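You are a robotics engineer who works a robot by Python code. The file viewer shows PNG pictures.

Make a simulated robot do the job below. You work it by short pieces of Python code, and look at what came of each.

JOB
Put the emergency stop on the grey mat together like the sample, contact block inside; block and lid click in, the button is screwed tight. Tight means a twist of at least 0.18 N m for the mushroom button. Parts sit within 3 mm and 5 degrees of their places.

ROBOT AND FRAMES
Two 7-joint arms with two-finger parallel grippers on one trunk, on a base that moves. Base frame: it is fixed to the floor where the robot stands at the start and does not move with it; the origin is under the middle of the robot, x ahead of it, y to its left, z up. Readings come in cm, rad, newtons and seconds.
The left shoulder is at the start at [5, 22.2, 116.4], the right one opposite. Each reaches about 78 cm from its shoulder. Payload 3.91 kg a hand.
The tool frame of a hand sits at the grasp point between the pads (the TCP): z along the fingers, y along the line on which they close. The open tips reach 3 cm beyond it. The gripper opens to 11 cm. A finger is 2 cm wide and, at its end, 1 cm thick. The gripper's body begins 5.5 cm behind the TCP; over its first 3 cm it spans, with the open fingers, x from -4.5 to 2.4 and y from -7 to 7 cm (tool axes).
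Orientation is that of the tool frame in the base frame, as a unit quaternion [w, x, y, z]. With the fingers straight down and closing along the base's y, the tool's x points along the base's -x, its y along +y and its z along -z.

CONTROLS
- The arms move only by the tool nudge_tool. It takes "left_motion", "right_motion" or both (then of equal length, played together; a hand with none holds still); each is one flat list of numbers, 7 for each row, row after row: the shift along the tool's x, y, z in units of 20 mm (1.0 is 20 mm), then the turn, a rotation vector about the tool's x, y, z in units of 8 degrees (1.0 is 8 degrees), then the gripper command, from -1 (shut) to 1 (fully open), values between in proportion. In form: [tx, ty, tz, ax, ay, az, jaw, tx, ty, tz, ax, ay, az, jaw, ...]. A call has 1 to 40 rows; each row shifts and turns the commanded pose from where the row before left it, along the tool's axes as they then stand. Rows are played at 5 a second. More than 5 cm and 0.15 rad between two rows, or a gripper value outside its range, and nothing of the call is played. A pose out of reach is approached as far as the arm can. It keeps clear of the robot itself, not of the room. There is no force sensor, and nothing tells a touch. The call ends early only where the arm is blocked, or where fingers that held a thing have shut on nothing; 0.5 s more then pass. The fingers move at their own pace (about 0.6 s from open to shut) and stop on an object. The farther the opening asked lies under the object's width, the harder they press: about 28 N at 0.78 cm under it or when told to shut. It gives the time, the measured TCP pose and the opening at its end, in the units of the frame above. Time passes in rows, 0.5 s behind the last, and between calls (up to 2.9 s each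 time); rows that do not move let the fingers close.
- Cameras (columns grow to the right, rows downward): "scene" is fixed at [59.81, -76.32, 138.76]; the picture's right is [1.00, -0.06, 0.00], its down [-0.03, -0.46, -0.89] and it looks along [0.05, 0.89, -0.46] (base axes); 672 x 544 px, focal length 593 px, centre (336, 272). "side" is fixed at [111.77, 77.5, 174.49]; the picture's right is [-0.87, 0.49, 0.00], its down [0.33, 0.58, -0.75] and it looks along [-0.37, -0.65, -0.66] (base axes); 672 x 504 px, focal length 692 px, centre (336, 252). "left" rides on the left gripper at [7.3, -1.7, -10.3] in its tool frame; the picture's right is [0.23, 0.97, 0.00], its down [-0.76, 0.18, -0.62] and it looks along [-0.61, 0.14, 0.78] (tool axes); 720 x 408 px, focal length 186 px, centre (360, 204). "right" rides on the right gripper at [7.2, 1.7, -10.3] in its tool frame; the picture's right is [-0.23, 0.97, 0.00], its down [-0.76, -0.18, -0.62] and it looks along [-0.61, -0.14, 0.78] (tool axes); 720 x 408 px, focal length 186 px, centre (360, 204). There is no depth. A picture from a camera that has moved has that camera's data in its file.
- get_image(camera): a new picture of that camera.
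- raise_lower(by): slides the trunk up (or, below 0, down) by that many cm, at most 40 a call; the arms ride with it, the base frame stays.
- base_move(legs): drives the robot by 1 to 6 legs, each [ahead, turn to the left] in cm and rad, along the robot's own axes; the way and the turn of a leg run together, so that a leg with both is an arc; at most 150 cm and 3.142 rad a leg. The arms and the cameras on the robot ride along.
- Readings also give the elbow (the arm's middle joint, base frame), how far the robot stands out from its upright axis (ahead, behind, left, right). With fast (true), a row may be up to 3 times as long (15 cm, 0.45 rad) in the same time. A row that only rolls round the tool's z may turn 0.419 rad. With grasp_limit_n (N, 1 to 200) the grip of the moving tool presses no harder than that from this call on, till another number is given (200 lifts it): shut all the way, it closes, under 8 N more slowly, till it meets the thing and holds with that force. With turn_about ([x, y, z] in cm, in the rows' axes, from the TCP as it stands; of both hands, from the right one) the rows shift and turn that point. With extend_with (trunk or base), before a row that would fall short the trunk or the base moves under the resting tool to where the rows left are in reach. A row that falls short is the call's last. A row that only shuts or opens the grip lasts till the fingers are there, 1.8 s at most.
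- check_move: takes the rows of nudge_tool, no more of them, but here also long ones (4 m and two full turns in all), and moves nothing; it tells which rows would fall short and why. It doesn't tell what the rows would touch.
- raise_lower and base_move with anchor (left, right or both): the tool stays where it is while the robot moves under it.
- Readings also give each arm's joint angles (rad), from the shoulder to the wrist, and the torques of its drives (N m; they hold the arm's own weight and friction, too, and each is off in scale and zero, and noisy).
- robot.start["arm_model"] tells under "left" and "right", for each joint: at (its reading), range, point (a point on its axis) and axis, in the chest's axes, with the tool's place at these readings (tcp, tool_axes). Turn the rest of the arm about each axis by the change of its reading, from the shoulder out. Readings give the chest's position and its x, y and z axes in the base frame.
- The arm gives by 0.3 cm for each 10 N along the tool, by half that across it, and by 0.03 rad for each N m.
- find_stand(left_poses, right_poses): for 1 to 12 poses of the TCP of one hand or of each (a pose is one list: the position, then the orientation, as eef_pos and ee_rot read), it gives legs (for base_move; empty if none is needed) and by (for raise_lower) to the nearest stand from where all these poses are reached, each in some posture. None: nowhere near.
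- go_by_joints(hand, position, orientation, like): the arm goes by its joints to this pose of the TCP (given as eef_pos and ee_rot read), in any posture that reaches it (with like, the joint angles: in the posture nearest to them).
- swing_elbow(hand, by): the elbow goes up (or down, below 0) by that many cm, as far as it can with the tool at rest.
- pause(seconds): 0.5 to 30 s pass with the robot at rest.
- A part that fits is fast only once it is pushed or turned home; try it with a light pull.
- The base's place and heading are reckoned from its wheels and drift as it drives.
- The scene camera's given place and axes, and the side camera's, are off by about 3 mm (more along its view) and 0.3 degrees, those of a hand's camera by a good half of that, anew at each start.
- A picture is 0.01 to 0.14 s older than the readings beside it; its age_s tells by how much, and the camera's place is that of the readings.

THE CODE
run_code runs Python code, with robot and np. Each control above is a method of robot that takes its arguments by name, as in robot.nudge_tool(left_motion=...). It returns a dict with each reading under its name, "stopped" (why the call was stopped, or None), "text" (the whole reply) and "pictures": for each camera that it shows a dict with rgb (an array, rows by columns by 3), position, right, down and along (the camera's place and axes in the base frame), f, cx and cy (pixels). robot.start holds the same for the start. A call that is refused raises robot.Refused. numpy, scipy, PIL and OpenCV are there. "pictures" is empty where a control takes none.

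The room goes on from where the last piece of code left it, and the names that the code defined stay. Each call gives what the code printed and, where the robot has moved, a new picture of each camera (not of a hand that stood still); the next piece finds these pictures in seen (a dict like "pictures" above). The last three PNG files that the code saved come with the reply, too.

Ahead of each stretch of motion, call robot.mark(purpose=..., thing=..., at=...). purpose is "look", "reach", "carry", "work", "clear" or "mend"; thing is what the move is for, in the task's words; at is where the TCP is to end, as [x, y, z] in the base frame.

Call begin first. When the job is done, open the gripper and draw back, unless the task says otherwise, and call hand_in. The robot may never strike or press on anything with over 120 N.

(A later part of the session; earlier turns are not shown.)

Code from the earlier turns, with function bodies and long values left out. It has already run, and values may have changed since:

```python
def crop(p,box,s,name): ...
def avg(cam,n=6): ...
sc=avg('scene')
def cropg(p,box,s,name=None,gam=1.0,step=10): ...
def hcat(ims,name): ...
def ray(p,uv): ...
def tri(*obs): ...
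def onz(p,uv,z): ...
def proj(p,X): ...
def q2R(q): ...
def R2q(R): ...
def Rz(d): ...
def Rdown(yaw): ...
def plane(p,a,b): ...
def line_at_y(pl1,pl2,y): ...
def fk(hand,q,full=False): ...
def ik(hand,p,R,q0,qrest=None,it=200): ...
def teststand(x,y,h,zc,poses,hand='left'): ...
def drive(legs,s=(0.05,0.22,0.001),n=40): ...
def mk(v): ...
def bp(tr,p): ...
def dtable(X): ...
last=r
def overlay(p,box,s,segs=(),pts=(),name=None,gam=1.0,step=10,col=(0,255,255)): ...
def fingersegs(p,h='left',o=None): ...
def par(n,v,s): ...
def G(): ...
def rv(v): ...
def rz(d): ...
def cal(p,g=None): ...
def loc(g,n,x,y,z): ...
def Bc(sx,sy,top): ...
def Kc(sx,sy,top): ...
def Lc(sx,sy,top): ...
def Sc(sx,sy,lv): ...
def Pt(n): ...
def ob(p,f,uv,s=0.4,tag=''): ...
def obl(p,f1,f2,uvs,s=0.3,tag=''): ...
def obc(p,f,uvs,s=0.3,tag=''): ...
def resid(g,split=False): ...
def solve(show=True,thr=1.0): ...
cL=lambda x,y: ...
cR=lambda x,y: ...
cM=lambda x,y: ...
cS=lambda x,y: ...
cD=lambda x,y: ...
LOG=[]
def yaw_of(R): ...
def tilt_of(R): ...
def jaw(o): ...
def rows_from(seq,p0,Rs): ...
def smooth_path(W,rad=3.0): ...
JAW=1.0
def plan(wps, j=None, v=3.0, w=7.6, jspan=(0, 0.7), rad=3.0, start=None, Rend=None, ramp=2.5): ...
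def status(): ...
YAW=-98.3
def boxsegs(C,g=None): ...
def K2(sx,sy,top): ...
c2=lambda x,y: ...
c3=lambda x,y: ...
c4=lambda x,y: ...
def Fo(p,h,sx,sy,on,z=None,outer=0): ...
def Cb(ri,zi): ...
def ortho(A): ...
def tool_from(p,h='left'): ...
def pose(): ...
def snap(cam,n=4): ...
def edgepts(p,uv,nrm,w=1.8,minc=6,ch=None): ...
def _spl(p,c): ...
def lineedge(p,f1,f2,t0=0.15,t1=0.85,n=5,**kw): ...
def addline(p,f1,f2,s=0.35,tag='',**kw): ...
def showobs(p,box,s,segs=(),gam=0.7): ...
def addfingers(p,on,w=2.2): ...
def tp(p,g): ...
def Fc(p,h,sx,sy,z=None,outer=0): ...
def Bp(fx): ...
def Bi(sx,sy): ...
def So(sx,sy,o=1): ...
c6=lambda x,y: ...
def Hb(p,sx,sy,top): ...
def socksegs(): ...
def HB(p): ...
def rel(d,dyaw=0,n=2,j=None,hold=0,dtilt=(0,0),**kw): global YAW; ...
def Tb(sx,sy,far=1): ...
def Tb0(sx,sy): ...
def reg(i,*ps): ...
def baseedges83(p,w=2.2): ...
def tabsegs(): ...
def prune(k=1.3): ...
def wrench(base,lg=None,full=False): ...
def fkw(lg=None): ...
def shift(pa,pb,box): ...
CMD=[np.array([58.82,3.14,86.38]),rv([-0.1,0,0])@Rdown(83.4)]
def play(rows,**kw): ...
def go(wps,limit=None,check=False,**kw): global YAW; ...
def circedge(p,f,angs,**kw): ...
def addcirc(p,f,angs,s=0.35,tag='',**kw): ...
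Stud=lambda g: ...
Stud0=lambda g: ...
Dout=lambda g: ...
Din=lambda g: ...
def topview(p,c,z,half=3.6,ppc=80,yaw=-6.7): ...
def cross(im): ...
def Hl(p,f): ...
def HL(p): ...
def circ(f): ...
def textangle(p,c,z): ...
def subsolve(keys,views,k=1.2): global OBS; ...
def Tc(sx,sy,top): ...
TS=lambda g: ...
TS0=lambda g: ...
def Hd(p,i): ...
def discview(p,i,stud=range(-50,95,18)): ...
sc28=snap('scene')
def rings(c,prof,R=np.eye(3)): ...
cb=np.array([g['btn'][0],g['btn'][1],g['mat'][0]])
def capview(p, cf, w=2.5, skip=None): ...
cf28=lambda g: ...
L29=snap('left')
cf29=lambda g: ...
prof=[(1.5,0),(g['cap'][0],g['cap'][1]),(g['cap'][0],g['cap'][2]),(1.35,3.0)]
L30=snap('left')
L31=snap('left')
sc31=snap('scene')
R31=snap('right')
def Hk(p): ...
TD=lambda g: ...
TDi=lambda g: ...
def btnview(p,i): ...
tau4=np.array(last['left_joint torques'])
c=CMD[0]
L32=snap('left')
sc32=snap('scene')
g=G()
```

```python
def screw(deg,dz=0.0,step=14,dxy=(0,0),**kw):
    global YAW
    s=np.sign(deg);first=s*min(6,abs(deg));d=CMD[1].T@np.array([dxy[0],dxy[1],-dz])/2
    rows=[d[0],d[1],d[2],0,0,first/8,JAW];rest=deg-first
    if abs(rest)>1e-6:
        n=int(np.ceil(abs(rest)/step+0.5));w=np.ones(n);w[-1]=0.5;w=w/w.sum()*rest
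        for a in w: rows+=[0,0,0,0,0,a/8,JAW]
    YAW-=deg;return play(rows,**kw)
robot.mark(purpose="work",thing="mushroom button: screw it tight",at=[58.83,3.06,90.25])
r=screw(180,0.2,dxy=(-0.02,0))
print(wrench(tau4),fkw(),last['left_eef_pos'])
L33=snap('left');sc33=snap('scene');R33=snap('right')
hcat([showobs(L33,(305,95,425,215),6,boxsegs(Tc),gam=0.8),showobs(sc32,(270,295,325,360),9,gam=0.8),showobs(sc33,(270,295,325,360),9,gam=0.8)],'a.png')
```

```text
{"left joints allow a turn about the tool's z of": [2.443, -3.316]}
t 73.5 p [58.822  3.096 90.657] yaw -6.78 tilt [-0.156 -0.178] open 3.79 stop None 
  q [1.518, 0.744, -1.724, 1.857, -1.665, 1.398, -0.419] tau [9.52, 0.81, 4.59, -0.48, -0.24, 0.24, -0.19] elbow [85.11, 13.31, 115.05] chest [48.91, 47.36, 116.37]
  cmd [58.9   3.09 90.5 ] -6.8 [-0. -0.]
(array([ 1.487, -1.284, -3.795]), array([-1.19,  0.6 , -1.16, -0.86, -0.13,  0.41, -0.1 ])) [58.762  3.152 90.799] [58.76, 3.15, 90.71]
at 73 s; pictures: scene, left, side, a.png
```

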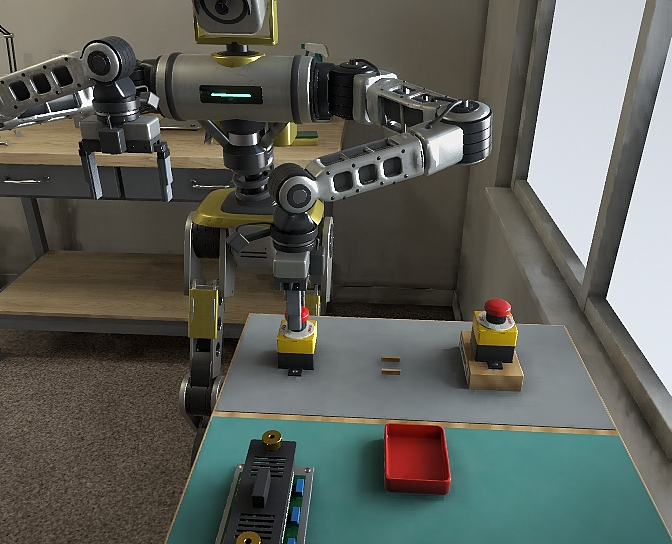

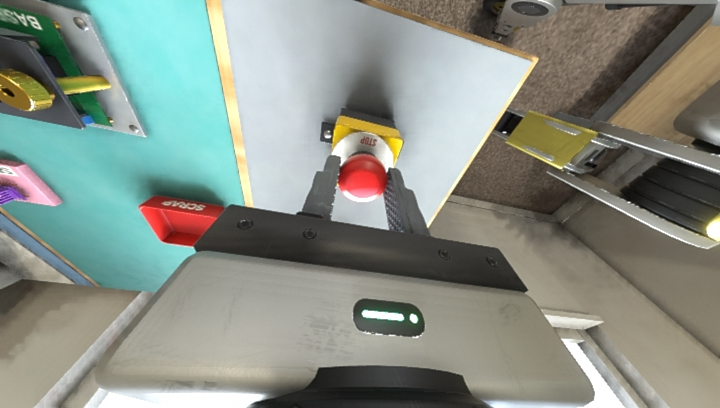

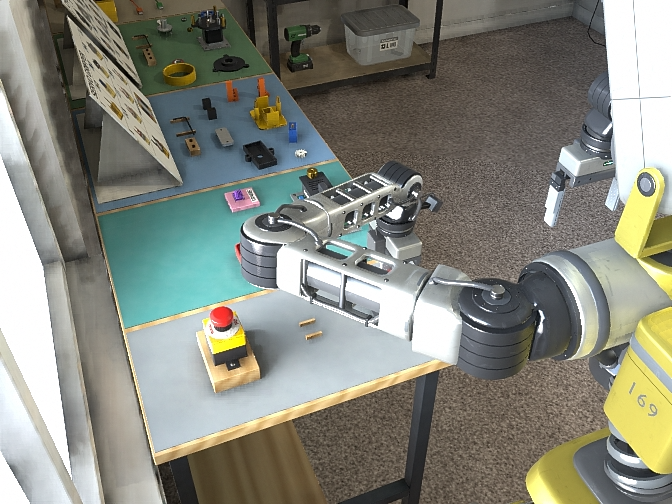

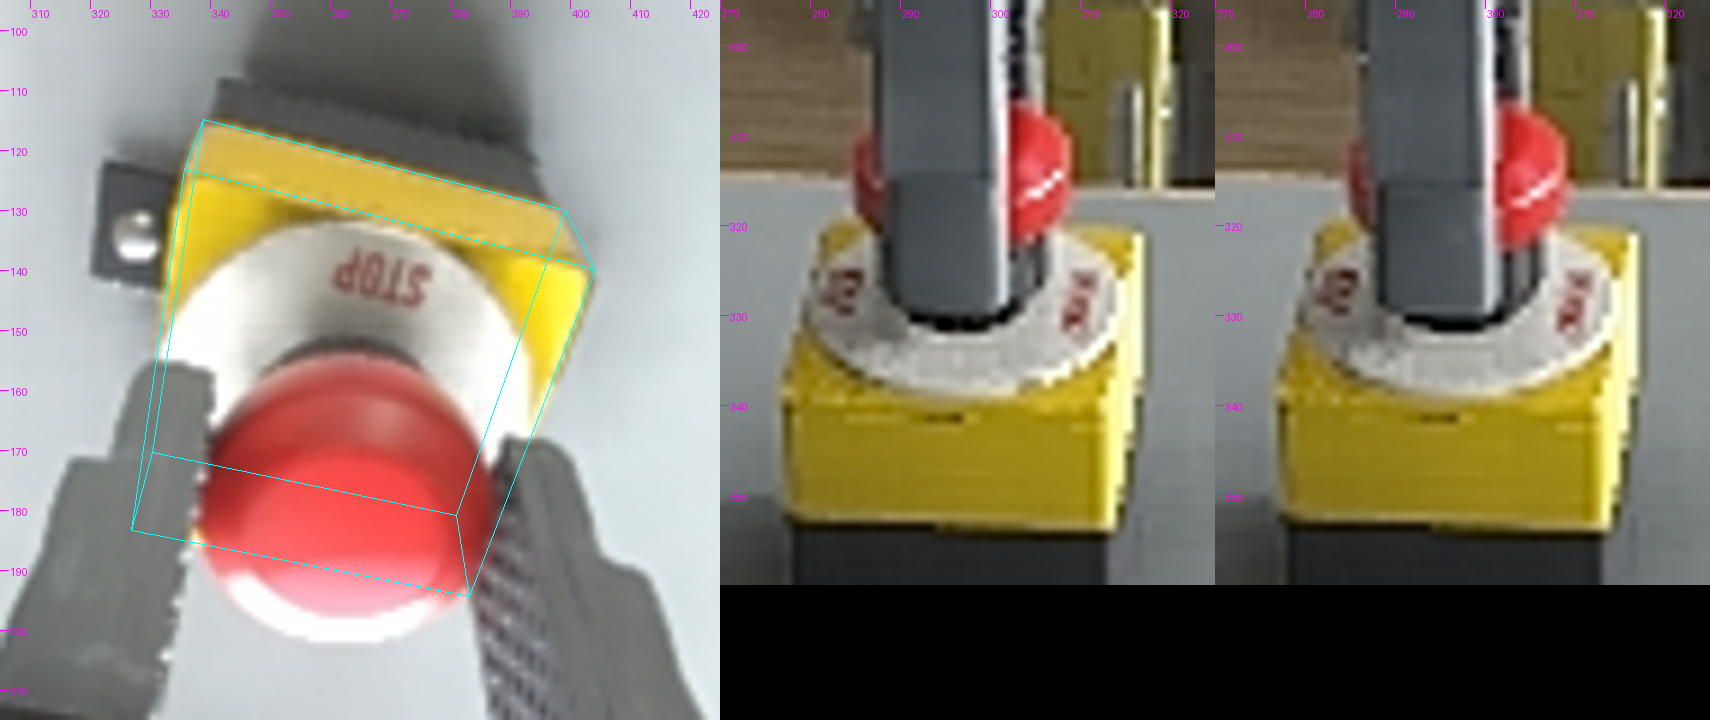

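```python
def redcap(p,box=(280,296,315,330)):
    a=np.asarray(p['rgb'],float)[box[1]:box[3],box[0]:box[2]];w=np.clip((a[...,0]-a[...,1]-35)/50,0,1)*(np.abs(a[...,1]-a[...,2])<40);return w
print('cap shift',shift(sc32,sc33,(302,304,313,314)))
r=screw(135,0.1)
print(wrench(tau4),fkw(),last['left_eef_pos'])
L34=snap('left');sc34=snap('scene');R34=snap('right')
hcat([showobs(L34,(305,95,425,215),6,boxsegs(Tc),gam=0.8),showobs(sc33,(270,295,325,360),9,gam=0.8),showobs(sc34,(270,295,325,360),9,gam=0.8)],'a.png')
showobs(R34,(485,85,625,185),8,gam=0.8).save('b.png')
```

```text
cap shift (array([-0.385,  0.042]), 0.947)
{"left joints allow a turn about the tool's z of": [0.175, -5.76]}
t 76.1 p [58.803  3.208 90.563] yaw -141.64 tilt [ 0.091 -0.003] open 3.79 stop None 
  q [1.569, 0.737, -1.792, 1.855, -1.637, 1.358, -2.77] tau [9.38, -0.41, 4.01, -0.12, -0.08, -0.15, -0.22] elbow [84.97, 13.31, 115.82] chest [48.94, 47.37, 116.44]
  cmd [58.9   3.09 90.4 ] -141.8 [-0. -0.]
(array([-0.91 , -1.115, -5.461]), array([-1.33, -0.62, -1.74, -0.5 ,  0.03,  0.02, -0.13])) [58.887  3.142 90.762] [58.91, 3.16, 90.75]
at 76 s; pictures: scene, left, side, a.png, b.png
```

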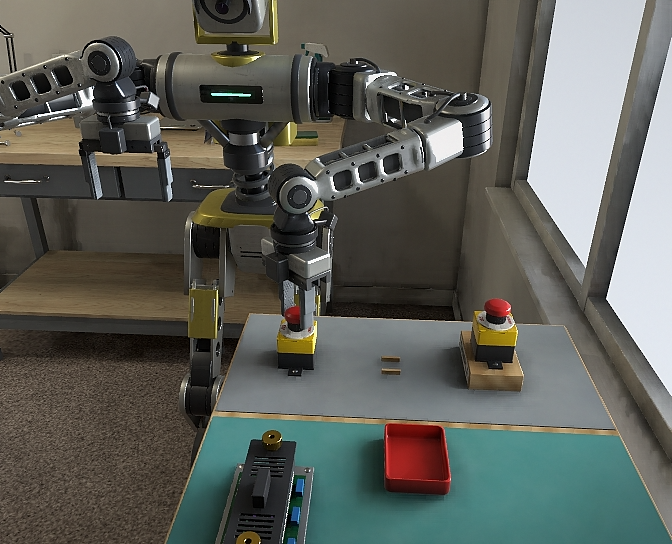

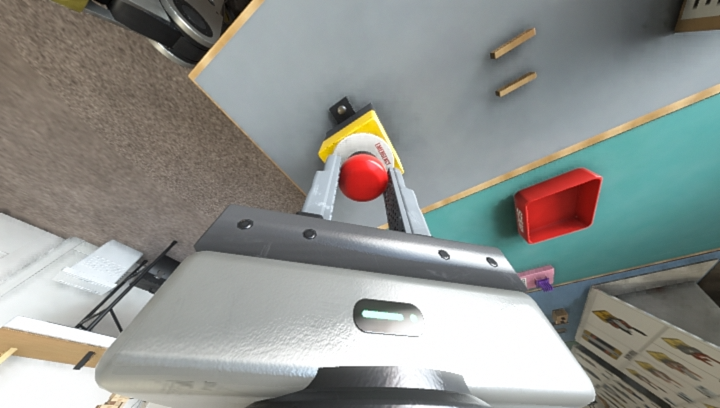

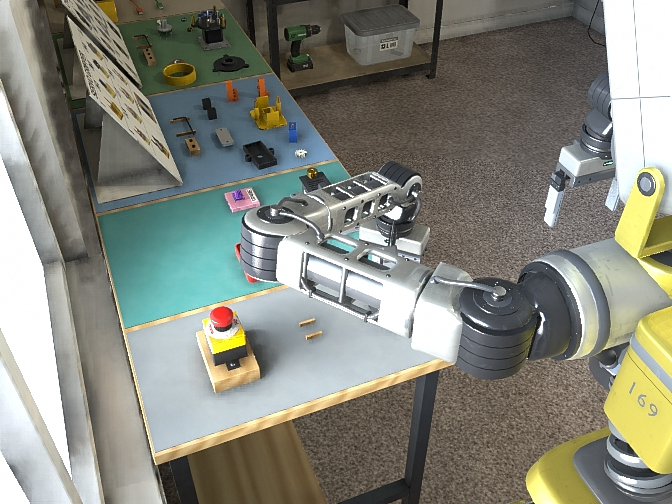

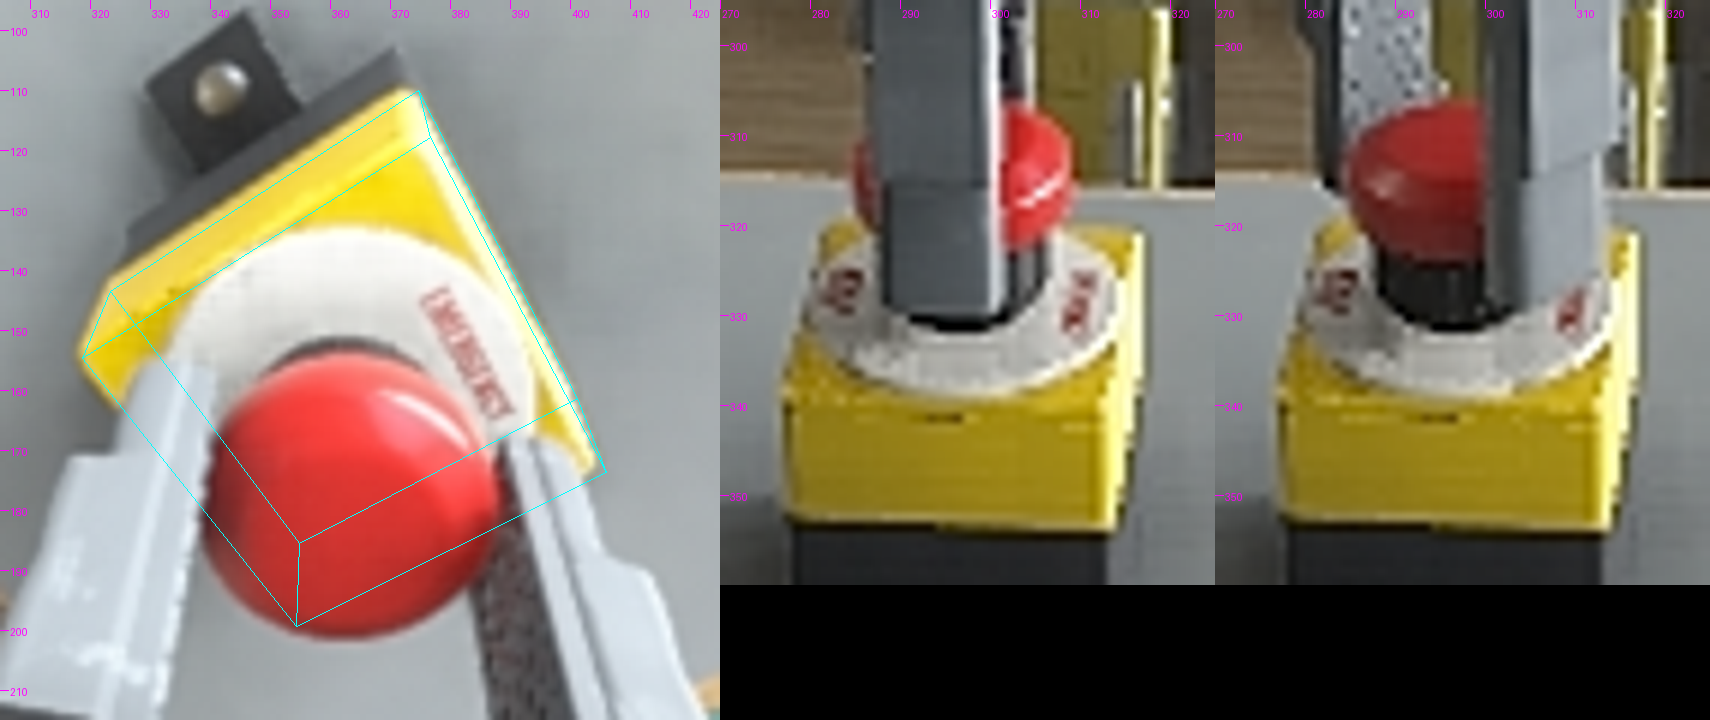

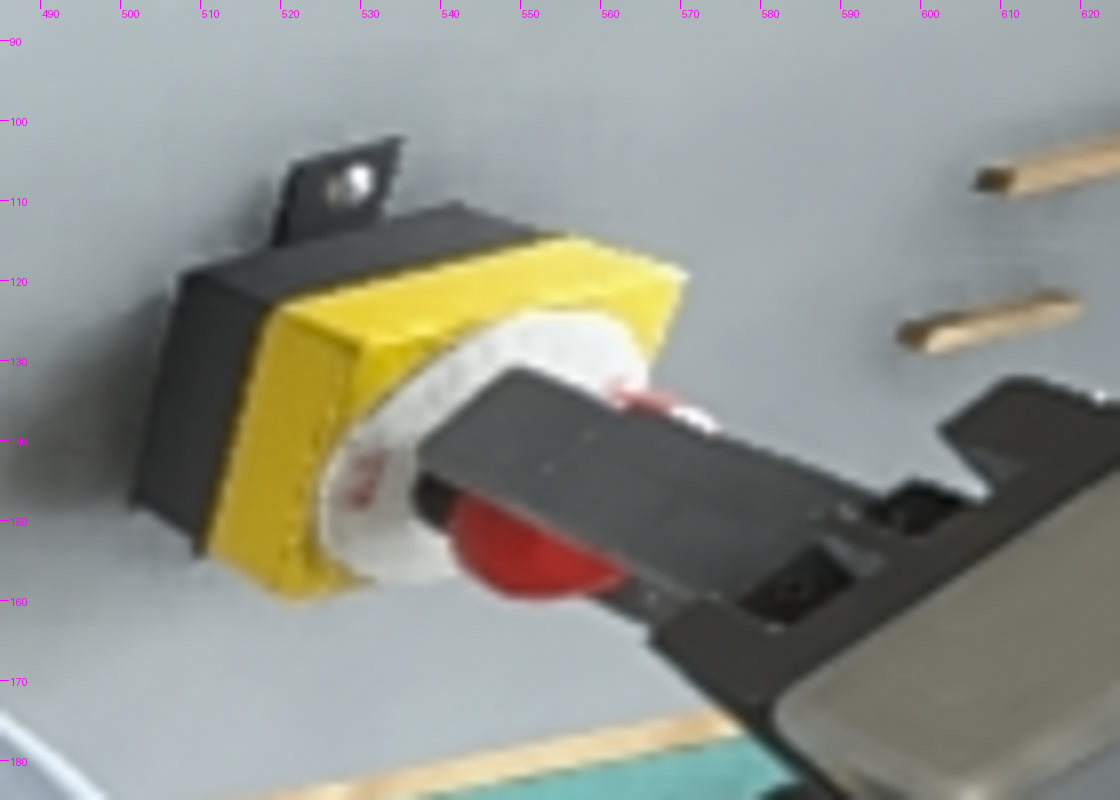

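```python
def colprof(p,x0,x1,y0,y1): return np.asarray(p['rgb'],float)[y0:y1,x0:x1].mean(1)
for nm,p in (('28',sc28),('31',sc31),('32',sc32),('33',sc33),('34',sc34)):
    print(nm,'foot',colprof(p,294,298,328,336)[:,0].round(0),' left-cap R-G',(lambda a:(a[:,0]-a[:,1]).round(0))(colprof(p,285,287,305,323)))
for nm,p in (('32',sc32),('33',sc33)):
    print(nm,'right-cap',(lambda a:(a[:,0]-a[:,1]).round(0))(colprof(p,302,305,303,326)))
g=G()
def foot(h): return Tc(0,0,1)(G())+[0,0,h]
hcat([overlay(cal(p),(278,300,316,342),13,rings(foot(0.62),prof),gam=0.7) for p in (sc32,sc33,sc34)],'a.png')
cs=np.array([g['smp'][0],g['smp'][1],g['mat'][0]+g['smpdim'][2]+0.2])
hcat([overlay(cal(sc),(476,294,520,336),13,rings(cs,prof)+rings(cs,[(2.83,0)]),gam=0.7),overlay(cal(sc),(392,325,430,362),13,rings(cb,prof),gam=0.7),overlay(cal(R33),(525,120,580,170),10,rings(foot(0.62),prof)+circ(TD),gam=0.7)],'b.png')
def anyview(p,i):
    reg(i,p);g=G();d=cal(p)['position']-TD(g)[0];a0=np.degrees(np.arctan2(d[1],d[0]))
    addcirc(p,TD,a0+np.arange(-70,60,8),minc=15)
for p,i in ((L33,'L33'),(L34,'L34')): anyview(p,i)
p=L33
addline(p,Tc(-1,-1,1),Tc(1,-1,1),t0=0.06,t1=0.45,n=4,minc=15);addline(p,Tc(-1,1,1),Tc(1,1,1),t0=0.06,t1=0.3,n=4,minc=15);addline(p,Tc(-1,-1,0),Tc(-1,1,0),n=5,minc=15,s=0.5)
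p=L34
addline(p,Tc(1,1,1),Tc(1,-1,1),n=5,minc=15);addline(p,Tc(-1,1,1),Tc(-1,-1,1),t0=0.04,t1=0.15,n=2,minc=15);addline(p,Tc(-1,1,0),Tc(1,1,0),n=5,minc=15,s=0.5)
subsolve(['n_L33','n_L34'],[L33,L34]);g=G()
for p in (L32,L33,L34): print('foot above lid',Hk(p)(g)-Tc(0,0,1)(g))
for l in LOG[-4:]: print(l['left_eef_pos'],fkw(l))
```

```text
28 foot [ 25.  24.  13.   0. 200. 181. 181. 181.]  left-cap R-G [14. 14. 14. 14. 14. 14. 15. 15. 16. 14.  6. -3. -5.  2. 14. 21. 15.  6.]
31 foot [ 15.  31.  12.   0. 210. 178. 186. 183.]  left-cap R-G [30. 38. 43. 46. 48. 49. 47. 43. 36. 29. 18.  5. -1.  1. 12. 18. 14.  6.]
32 foot [ 56.  56.   6.   5. 172. 153. 168. 165.]  left-cap R-G [11. 11. 14. 22. 34. 44. 50. 54. 54. 51. 46. 41. 36. 31. 27. 23. 15.  7.]
33 foot [ 58.  67.  14.   0. 161. 144. 159. 156.]  left-cap R-G [ 9.  8.  8.  8. 12. 21. 30. 35. 39. 41. 41. 37. 31. 27. 25. 22. 15.  7.]
34 foot [ 19.  19.  22.   0. 157. 144. 159. 155.]  left-cap R-G [-6. -6. -4.  3. 17. 34. 48. 56. 58. 56. 52. 46. 40. 37. 34. 29. 19.  8.]
32 right-cap [  2.   6.  22.  59. 100. 125. 133. 138. 142. 144. 142. 138. 131. 103. 133. 142. 140. 122.  80.  32.   5.  -2.  -2.]
33 right-cap [  2.   4.  18.  56. 106. 139. 151. 154. 157. 159. 160. 159. 154. 147. 117. 151. 154. 145. 113.  61.  19.   1.  -1.]
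pruned 3
n_L33 [-0.016  0.027 -0.008  0.001 -0.007  0.015] +- [0.022 0.021 0.042 0.067 0.066 0.068]
n_L34 [-0.064 -0.101 -0.161 -0.026  0.01   0.002] +- [0.022 0.023 0.047 0.067 0.067 0.069]
cost 110.3 52
foot above lid [-0.061 -0.022  0.615]
foot above lid [0.008 0.027 0.57 ]
foot above lid [-0.137  0.019  0.325]
[58.81, 3.14, 91.46] [58.855  3.079 91.695]
[58.89, 3.02, 90.76] [58.917  3.135 90.857]
[58.76, 3.15, 90.71] [58.762  3.152 90.799]
[58.91, 3.16, 90.75] [58.887  3.142 90.762]
at 76 s; pictures: a.png, b.png
```

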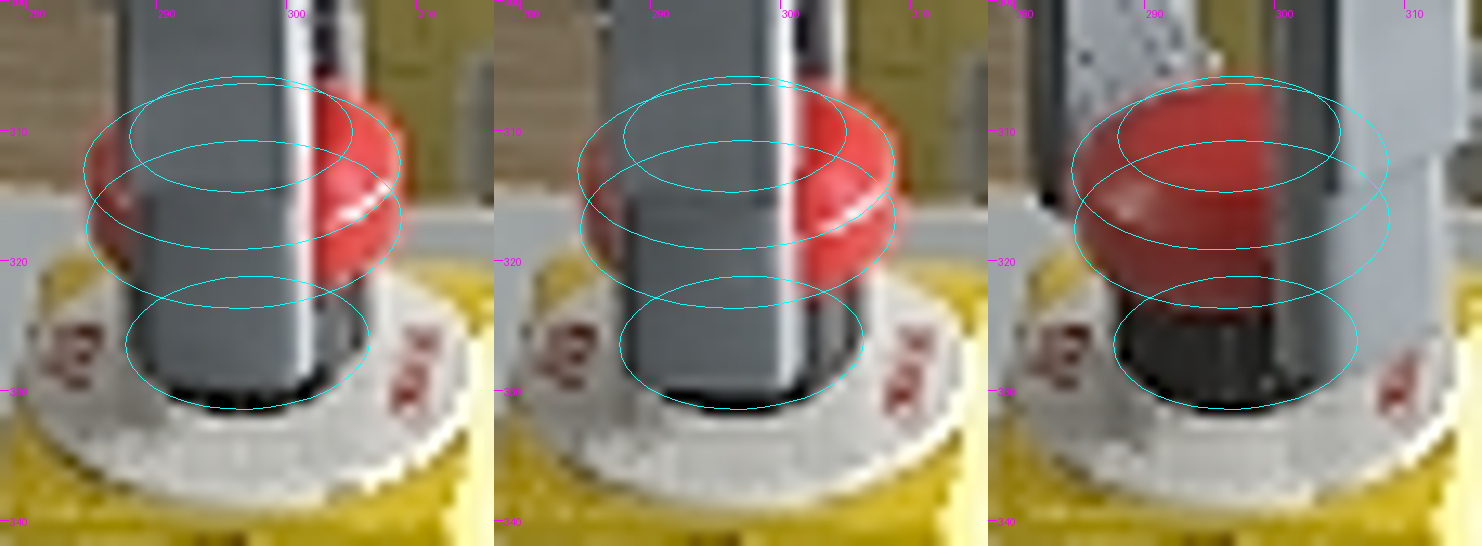

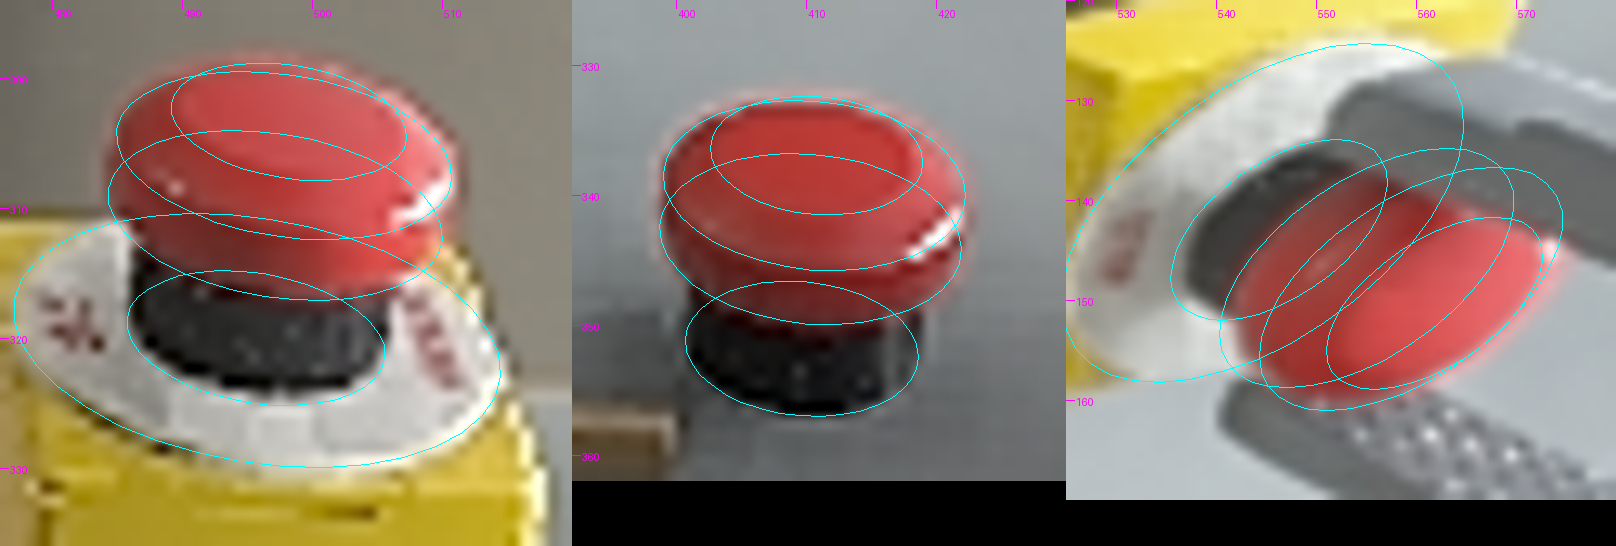

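```python
def regrip(deg,up=0.17,dxy=(0,0),lim=13):
    global YAW
    j=jaw(5.2);d=CMD[1].T@np.array([dxy[0],dxy[1],up])/2
    rows=[0,0,0,0,0,0,j, d[0],d[1],d[2],0,0,-1.0,j];rest=deg-8
    n=int(np.ceil(rest/22+0.8));w=np.ones(n);w[0]=0.75;w[-1]=0.45;w=w/w.sum()*rest
    for a in w: rows+=[0,0,0,0,0,-a/8,j]
    YAW+=deg;return play(rows)
r=regrip(315,dxy=(-0.03,-0.04))
L35=snap('left');sc35=snap('scene');R35=snap('right')
reg('L35',L35);p=L35
addline(p,Tc(1,1,1),Tc(-1,1,1),t0=0.1,t1=0.9,n=6,minc=15);addline(p,Tc(1,-1,1),Tc(-1,-1,1),t0=0.08,t1=0.35,n=4,minc=15);addline(p,Tc(1,-1,0),Tc(1,1,0),n=5,minc=15,s=0.6);addcirc(p,TD,[-65,-55,-45,-35,20,30,40,50],minc=15)
par('b35',[0,0,0.52],np.array([.02,.02,.15]));f35=lambda g:Tc(0,0,1)(g)+g['b35'];capview(L35,f35)
subsolve(['n_L35','b35'],[L35]);g=G();t,R=tp(L35,g);print('button in tool',R.T@(f35(g)-t))
hcat([showobs(L35,(305,95,425,215),7,gam=0.8),showobs(sc35,(270,295,325,360),10,gam=0.8)],'a.png')
```

```text
{"left joints allow a turn about the tool's z of": [5.585, -0.175]}
t 80.3 p [58.842  3.212 90.622] yaw 173.24 tilt [0.283 0.131] open 5.28 stop None 
  q [1.435, 0.745, -1.627, 1.852, -1.707, 1.461, 2.716] tau [11.02, -0.07, 5.48, 0.26, -0.13, -0.12, -0.11] elbow [85.58, 13.5, 113.05] chest [49.06, 47.34, 116.41]
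  cmd [58.87  3.05 90.57] 173.2 [-0. -0.]
pruned 3
n_L35 [-0.041 -0.093  0.076 -0.018  0.043 -0.004] +- [0.022 0.02  0.04  0.066 0.066 0.068]
b35 [-0.021  0.035  0.589] +- [0.017 0.012 0.041]
cost 33.3 44
button in tool [0.005 0.026 4.15 ]
at 80 s; pictures: scene, left, side, a.png
```

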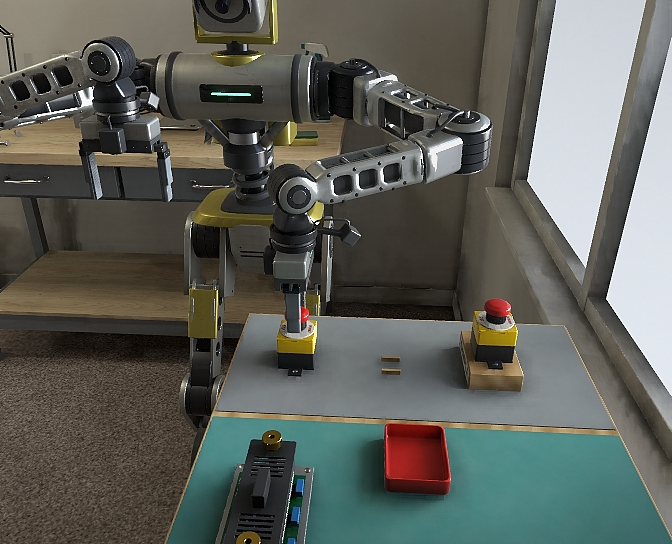

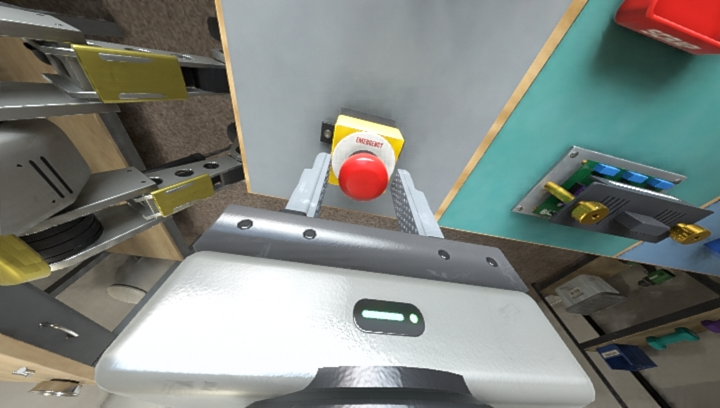

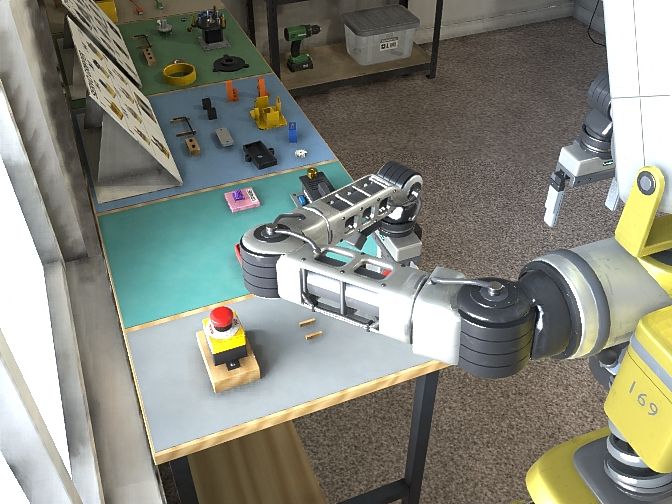

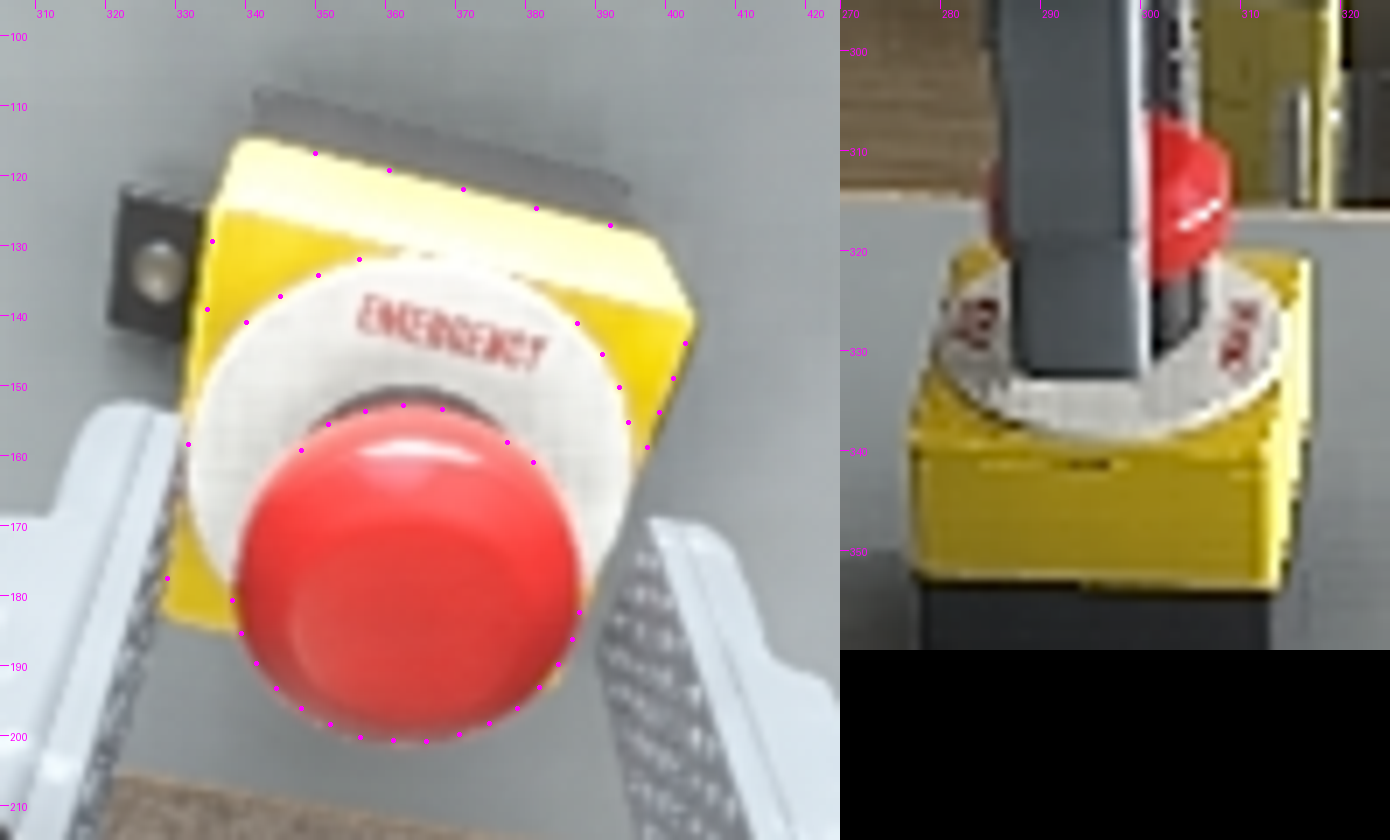

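```python
r=play([0,0,0,0,0,0,-1],grasp_limit_n=13)
L36=snap('left');sc36=snap('scene')
ST=[]
for k,(a,dz) in enumerate(((90,0.14),(90,0.04))):
    r=screw(a,dz);ST.append((snap('left'),snap('scene'),snap('right')))
    print(wrench(tau4),fkw(),last['left_eef_pos'])
    if last['left_joint torques'][6]<-0.34 or last['stopped']: break
hcat([showobs(ST[-1][0],(305,95,425,215),5,gam=0.8)]+[showobs(s[1],(270,295,325,360),9,gam=0.8) for s in ST],'a.png')
```

```text
{"left joints allow a turn about the tool's z of": [5.585, -0.175]}
t 81.5 p [58.824  3.186 90.621] yaw 173.39 tilt [0.283 0.148] open 3.74 stop None 
  q [1.435, 0.745, -1.627, 1.85, -1.707, 1.461, 2.717] tau [10.74, -0.15, 5.53, 0.38, -0.04, -0.05, -0.1] elbow [85.58, 13.5, 113.05] chest [49.05, 47.34, 116.41]
  cmd [58.87  3.05 90.57] 173.2 [-0. -0.]
{"left joints allow a turn about the tool's z of": [4.014, -1.745]}
t 83.5 p [58.845  3.232 90.561] yaw 82.91 tilt [ 0.243 -0.122] open 3.76 stop None 
  q [1.468, 0.744, -1.672, 1.852, -1.693, 1.433, 1.147] tau [10.52, 0.25, 4.72, 0.47, -0.15, -0.33, -0.18] elbow [85.21, 13.49, 113.97] chest [49.06, 47.36, 116.43]
  cmd [58.87  3.05 90.43] 83.2 [-0. -0.]
(array([ 0.306,  0.167, -1.442]), array([-0.19,  0.04, -1.03,  0.09, -0.04, -0.16, -0.09])) [58.949  3.189 90.525] [58.79, 3.22, 90.61]
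{"left joints allow a turn about the tool's z of": [2.443, -3.316]}
t 85.4 p [58.871  3.123 90.566] yaw -6.73 tilt [ 0.51  -0.068] open 3.76 stop None 
  q [1.504, 0.737, -1.716, 1.85, -1.676, 1.41, -0.415] tau [10.22, -1.38, 5.19, 0.38, 0.08, -0.67, -0.23] elbow [84.89, 13.59, 114.65] chest [49.08, 47.37, 116.36]
  cmd [58.87  3.05 90.39] -6.8 [-0. -0.]
(array([-3.612, -0.824, -3.208]), array([-0.49, -1.59, -0.56,  0.  ,  0.19, -0.5 , -0.14])) [58.937  3.15  90.491] [58.88, 3.13, 90.51]
at 85 s; pictures: scene, left, side, a.png
```

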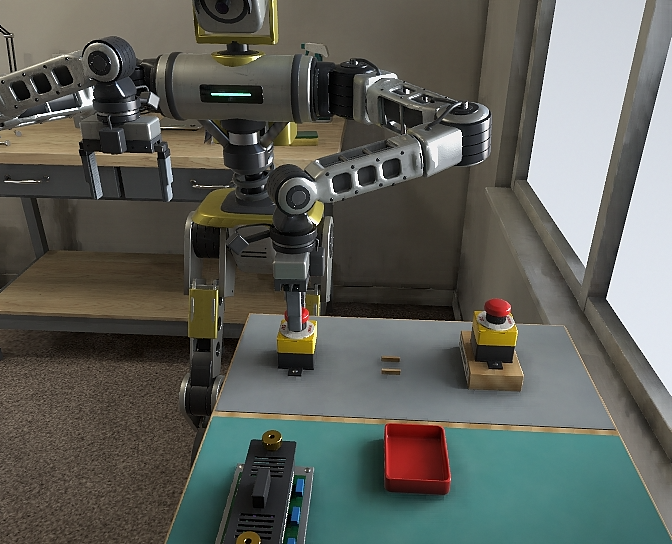

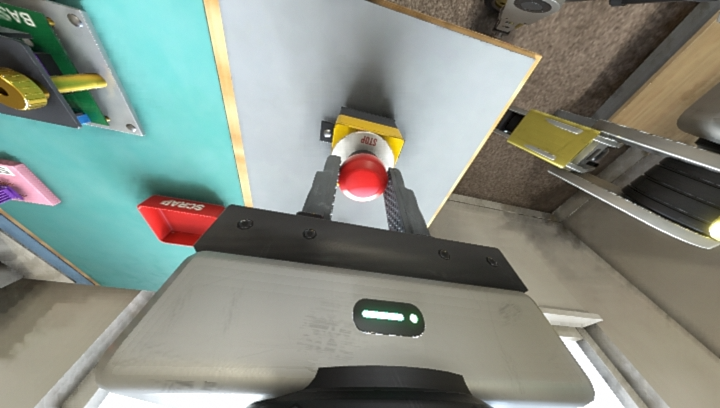

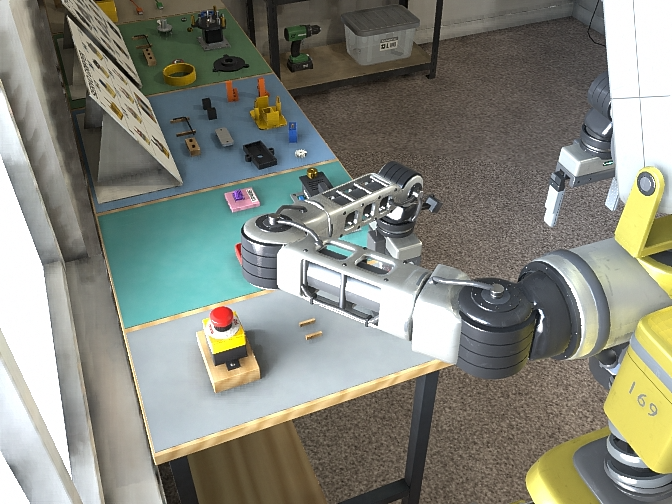

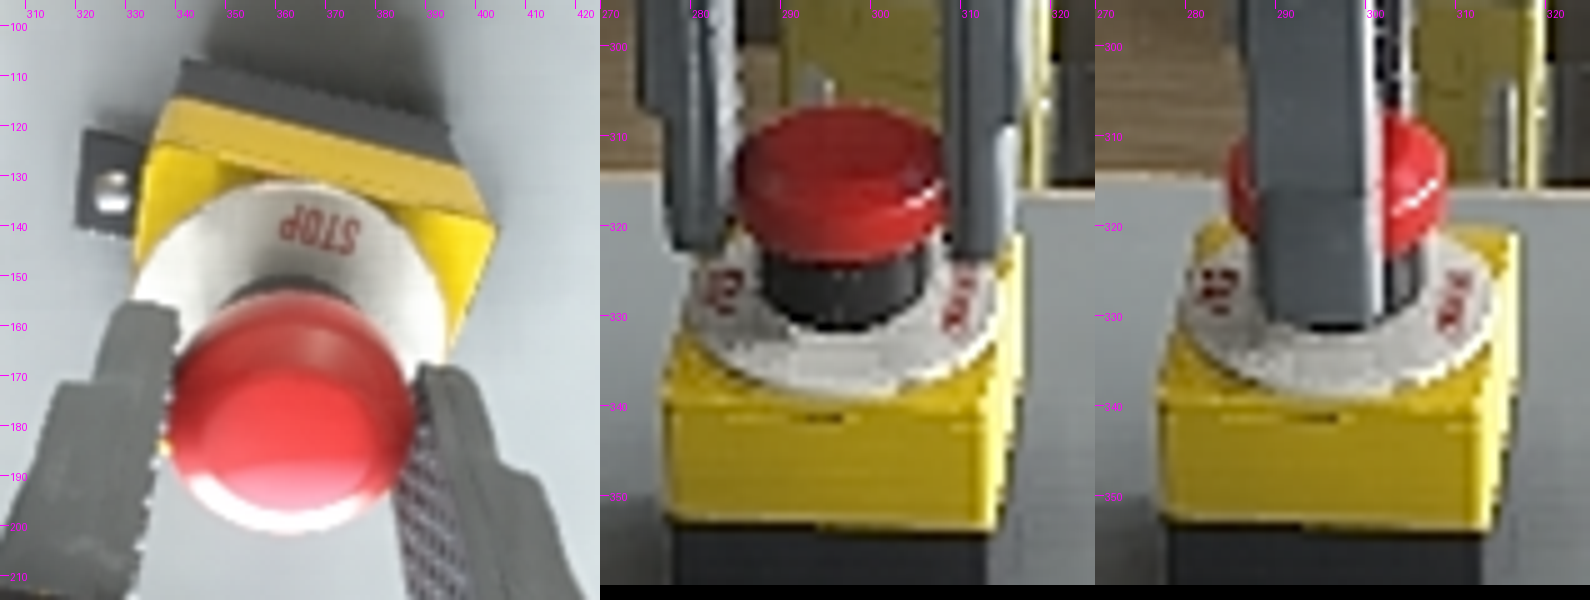

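```python
def glint(p):
    a=np.asarray(p['rgb'],float)[311:322,302:308,1];w=np.clip(a-110,0,None);return (w*np.arange(311,322)[:,None]).sum(0)/w.sum(0)
V=(('0',sc32),('180',sc33),('315 open',sc35),('315',sc36),('405',ST[0][1]),('495',ST[1][1]))
for nm,p in V:
    a=colprof(p,302,305,303,326);print(nm,glint(p).round(2),glint(p)[1:5].mean().round(2),(a[:,0]-a[:,1]).round(0)[-6:])
hcat([cropg(p,(292,302,312,336),13,gam=0.8) for n,p in V],'a.png')
hcat([cropg(p,(520,115,580,170),9,gam=0.7) for p in (R33,R35,ST[1][2])],'b.png')
```

```text
code53:3: RuntimeWarning: invalid value encountered in divide
  a=np.asarray(p['rgb'],float)[311:322,302:308,1];w=np.clip(a-110,0,None);return (w*np.arange(311,322)[:,None]).sum(0)/w.sum(0)
0 [   nan    nan 316.   315.94 316.3  317.8 ] nan [122.  80.  32.   5.  -2.  -2.]
180 [   nan 317.   317.   316.   316.11 318.73] 316.53 [145. 113.  61.  19.   1.  -1.]
315 open [   nan    nan 317.   316.17 316.97 318.21] nan [154. 130.  84.  34.   6.   0.]
315 [   nan    nan 317.   316.13 316.79 318.11] nan [148. 123.  77.  30.   5.  -0.]
405 [   nan    nan 317.   317.   316.   320.75] nan [145. 127.  86.  39.  10.   1.]
495 [   nan 318.   317.   317.   316.59 318.01] 317.15 [147. 131.  92.  43.  12.   1.]
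at 85 s; pictures: a.png, b.png
```

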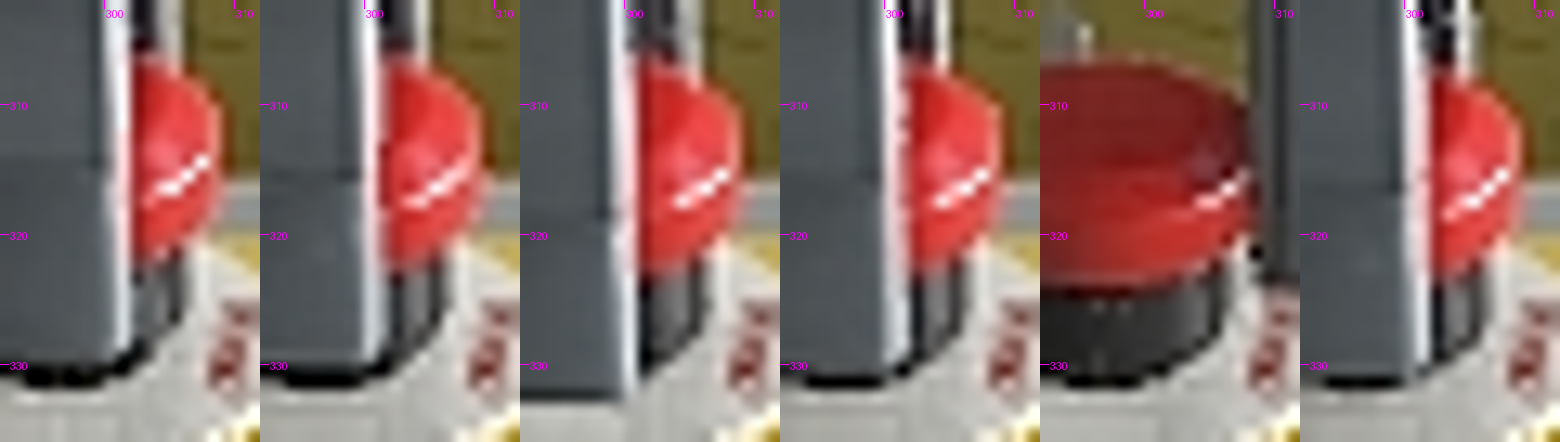

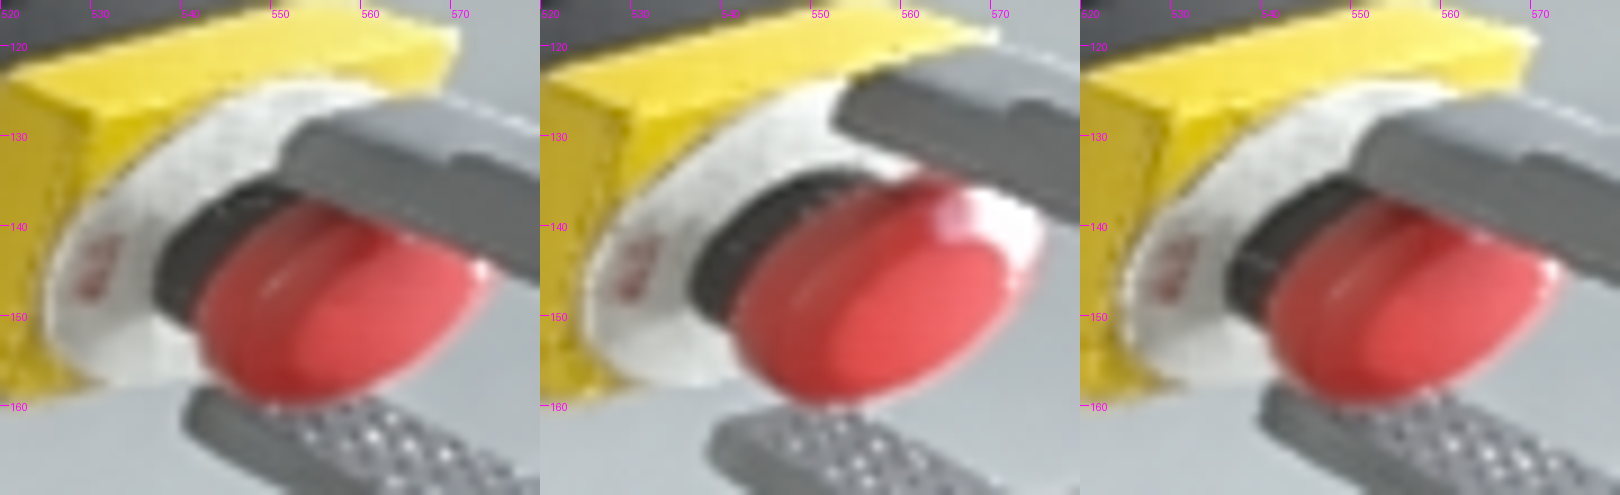

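```python
for k,(a,dz) in enumerate(((65,0.02),(65,0.02))):
    r=screw(a,dz,step=12);ST.append((snap('left'),snap('scene'),snap('right')))
    print(wrench(tau4),fkw(),last['left_eef_pos'])
    if last['left_joint torques'][6]<-0.34 or last['stopped']: break
hcat([showobs(ST[-1][0],(305,95,425,215),5,gam=0.8)]+[showobs(s[1],(270,295,325,360),9,gam=0.8) for s in ST[2:]],'a.png')
```

```text
{"left joints allow a turn about the tool's z of": [1.396, -4.538]}
t 87.1 p [58.848  3.064 90.563] yaw -72.16 tilt [-0.059 -0.15 ] open 3.76 stop None 
  q [1.522, 0.74, -1.742, 1.852, -1.665, 1.386, -1.559] tau [10.09, -0.51, 4.82, 0.08, -0.06, -0.26, -0.22] elbow [85.07, 13.36, 114.96] chest [49.06, 47.36, 116.43]
  cmd [58.87  3.05 90.37] -71.8 [-0. -0.]
(array([-1.37 , -0.853, -3.22 ]), array([-0.62, -0.72, -0.93, -0.3 ,  0.05, -0.09, -0.13])) [58.96   3.144 90.464] [58.88, 3.11, 90.48]
{"left joints allow a turn about the tool's z of": [0.175, -5.585]}
t 88.8 p [58.747  2.991 90.376] yaw -136.85 tilt [0.253 0.057] open 3.76 stop None 
  q [1.555, 0.735, -1.777, 1.85, -1.642, 1.368, -2.686] tau [9.57, -0.66, 4.61, 0.05, -0.11, -0.1, -0.18] elbow [85.15, 13.26, 115.59] chest [48.8, 47.18, 116.15]
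  cmd [58.87  3.05 90.35] -136.8 [-0. -0.]
(array([-1.55 , -0.851, -4.417]), array([-1.14, -0.87, -1.14, -0.33,  0.  ,  0.07, -0.09])) [58.683  2.934 90.38 ] [58.83, 3.05, 90.57]
at 89 s; pictures: scene, left, side, a.png
```

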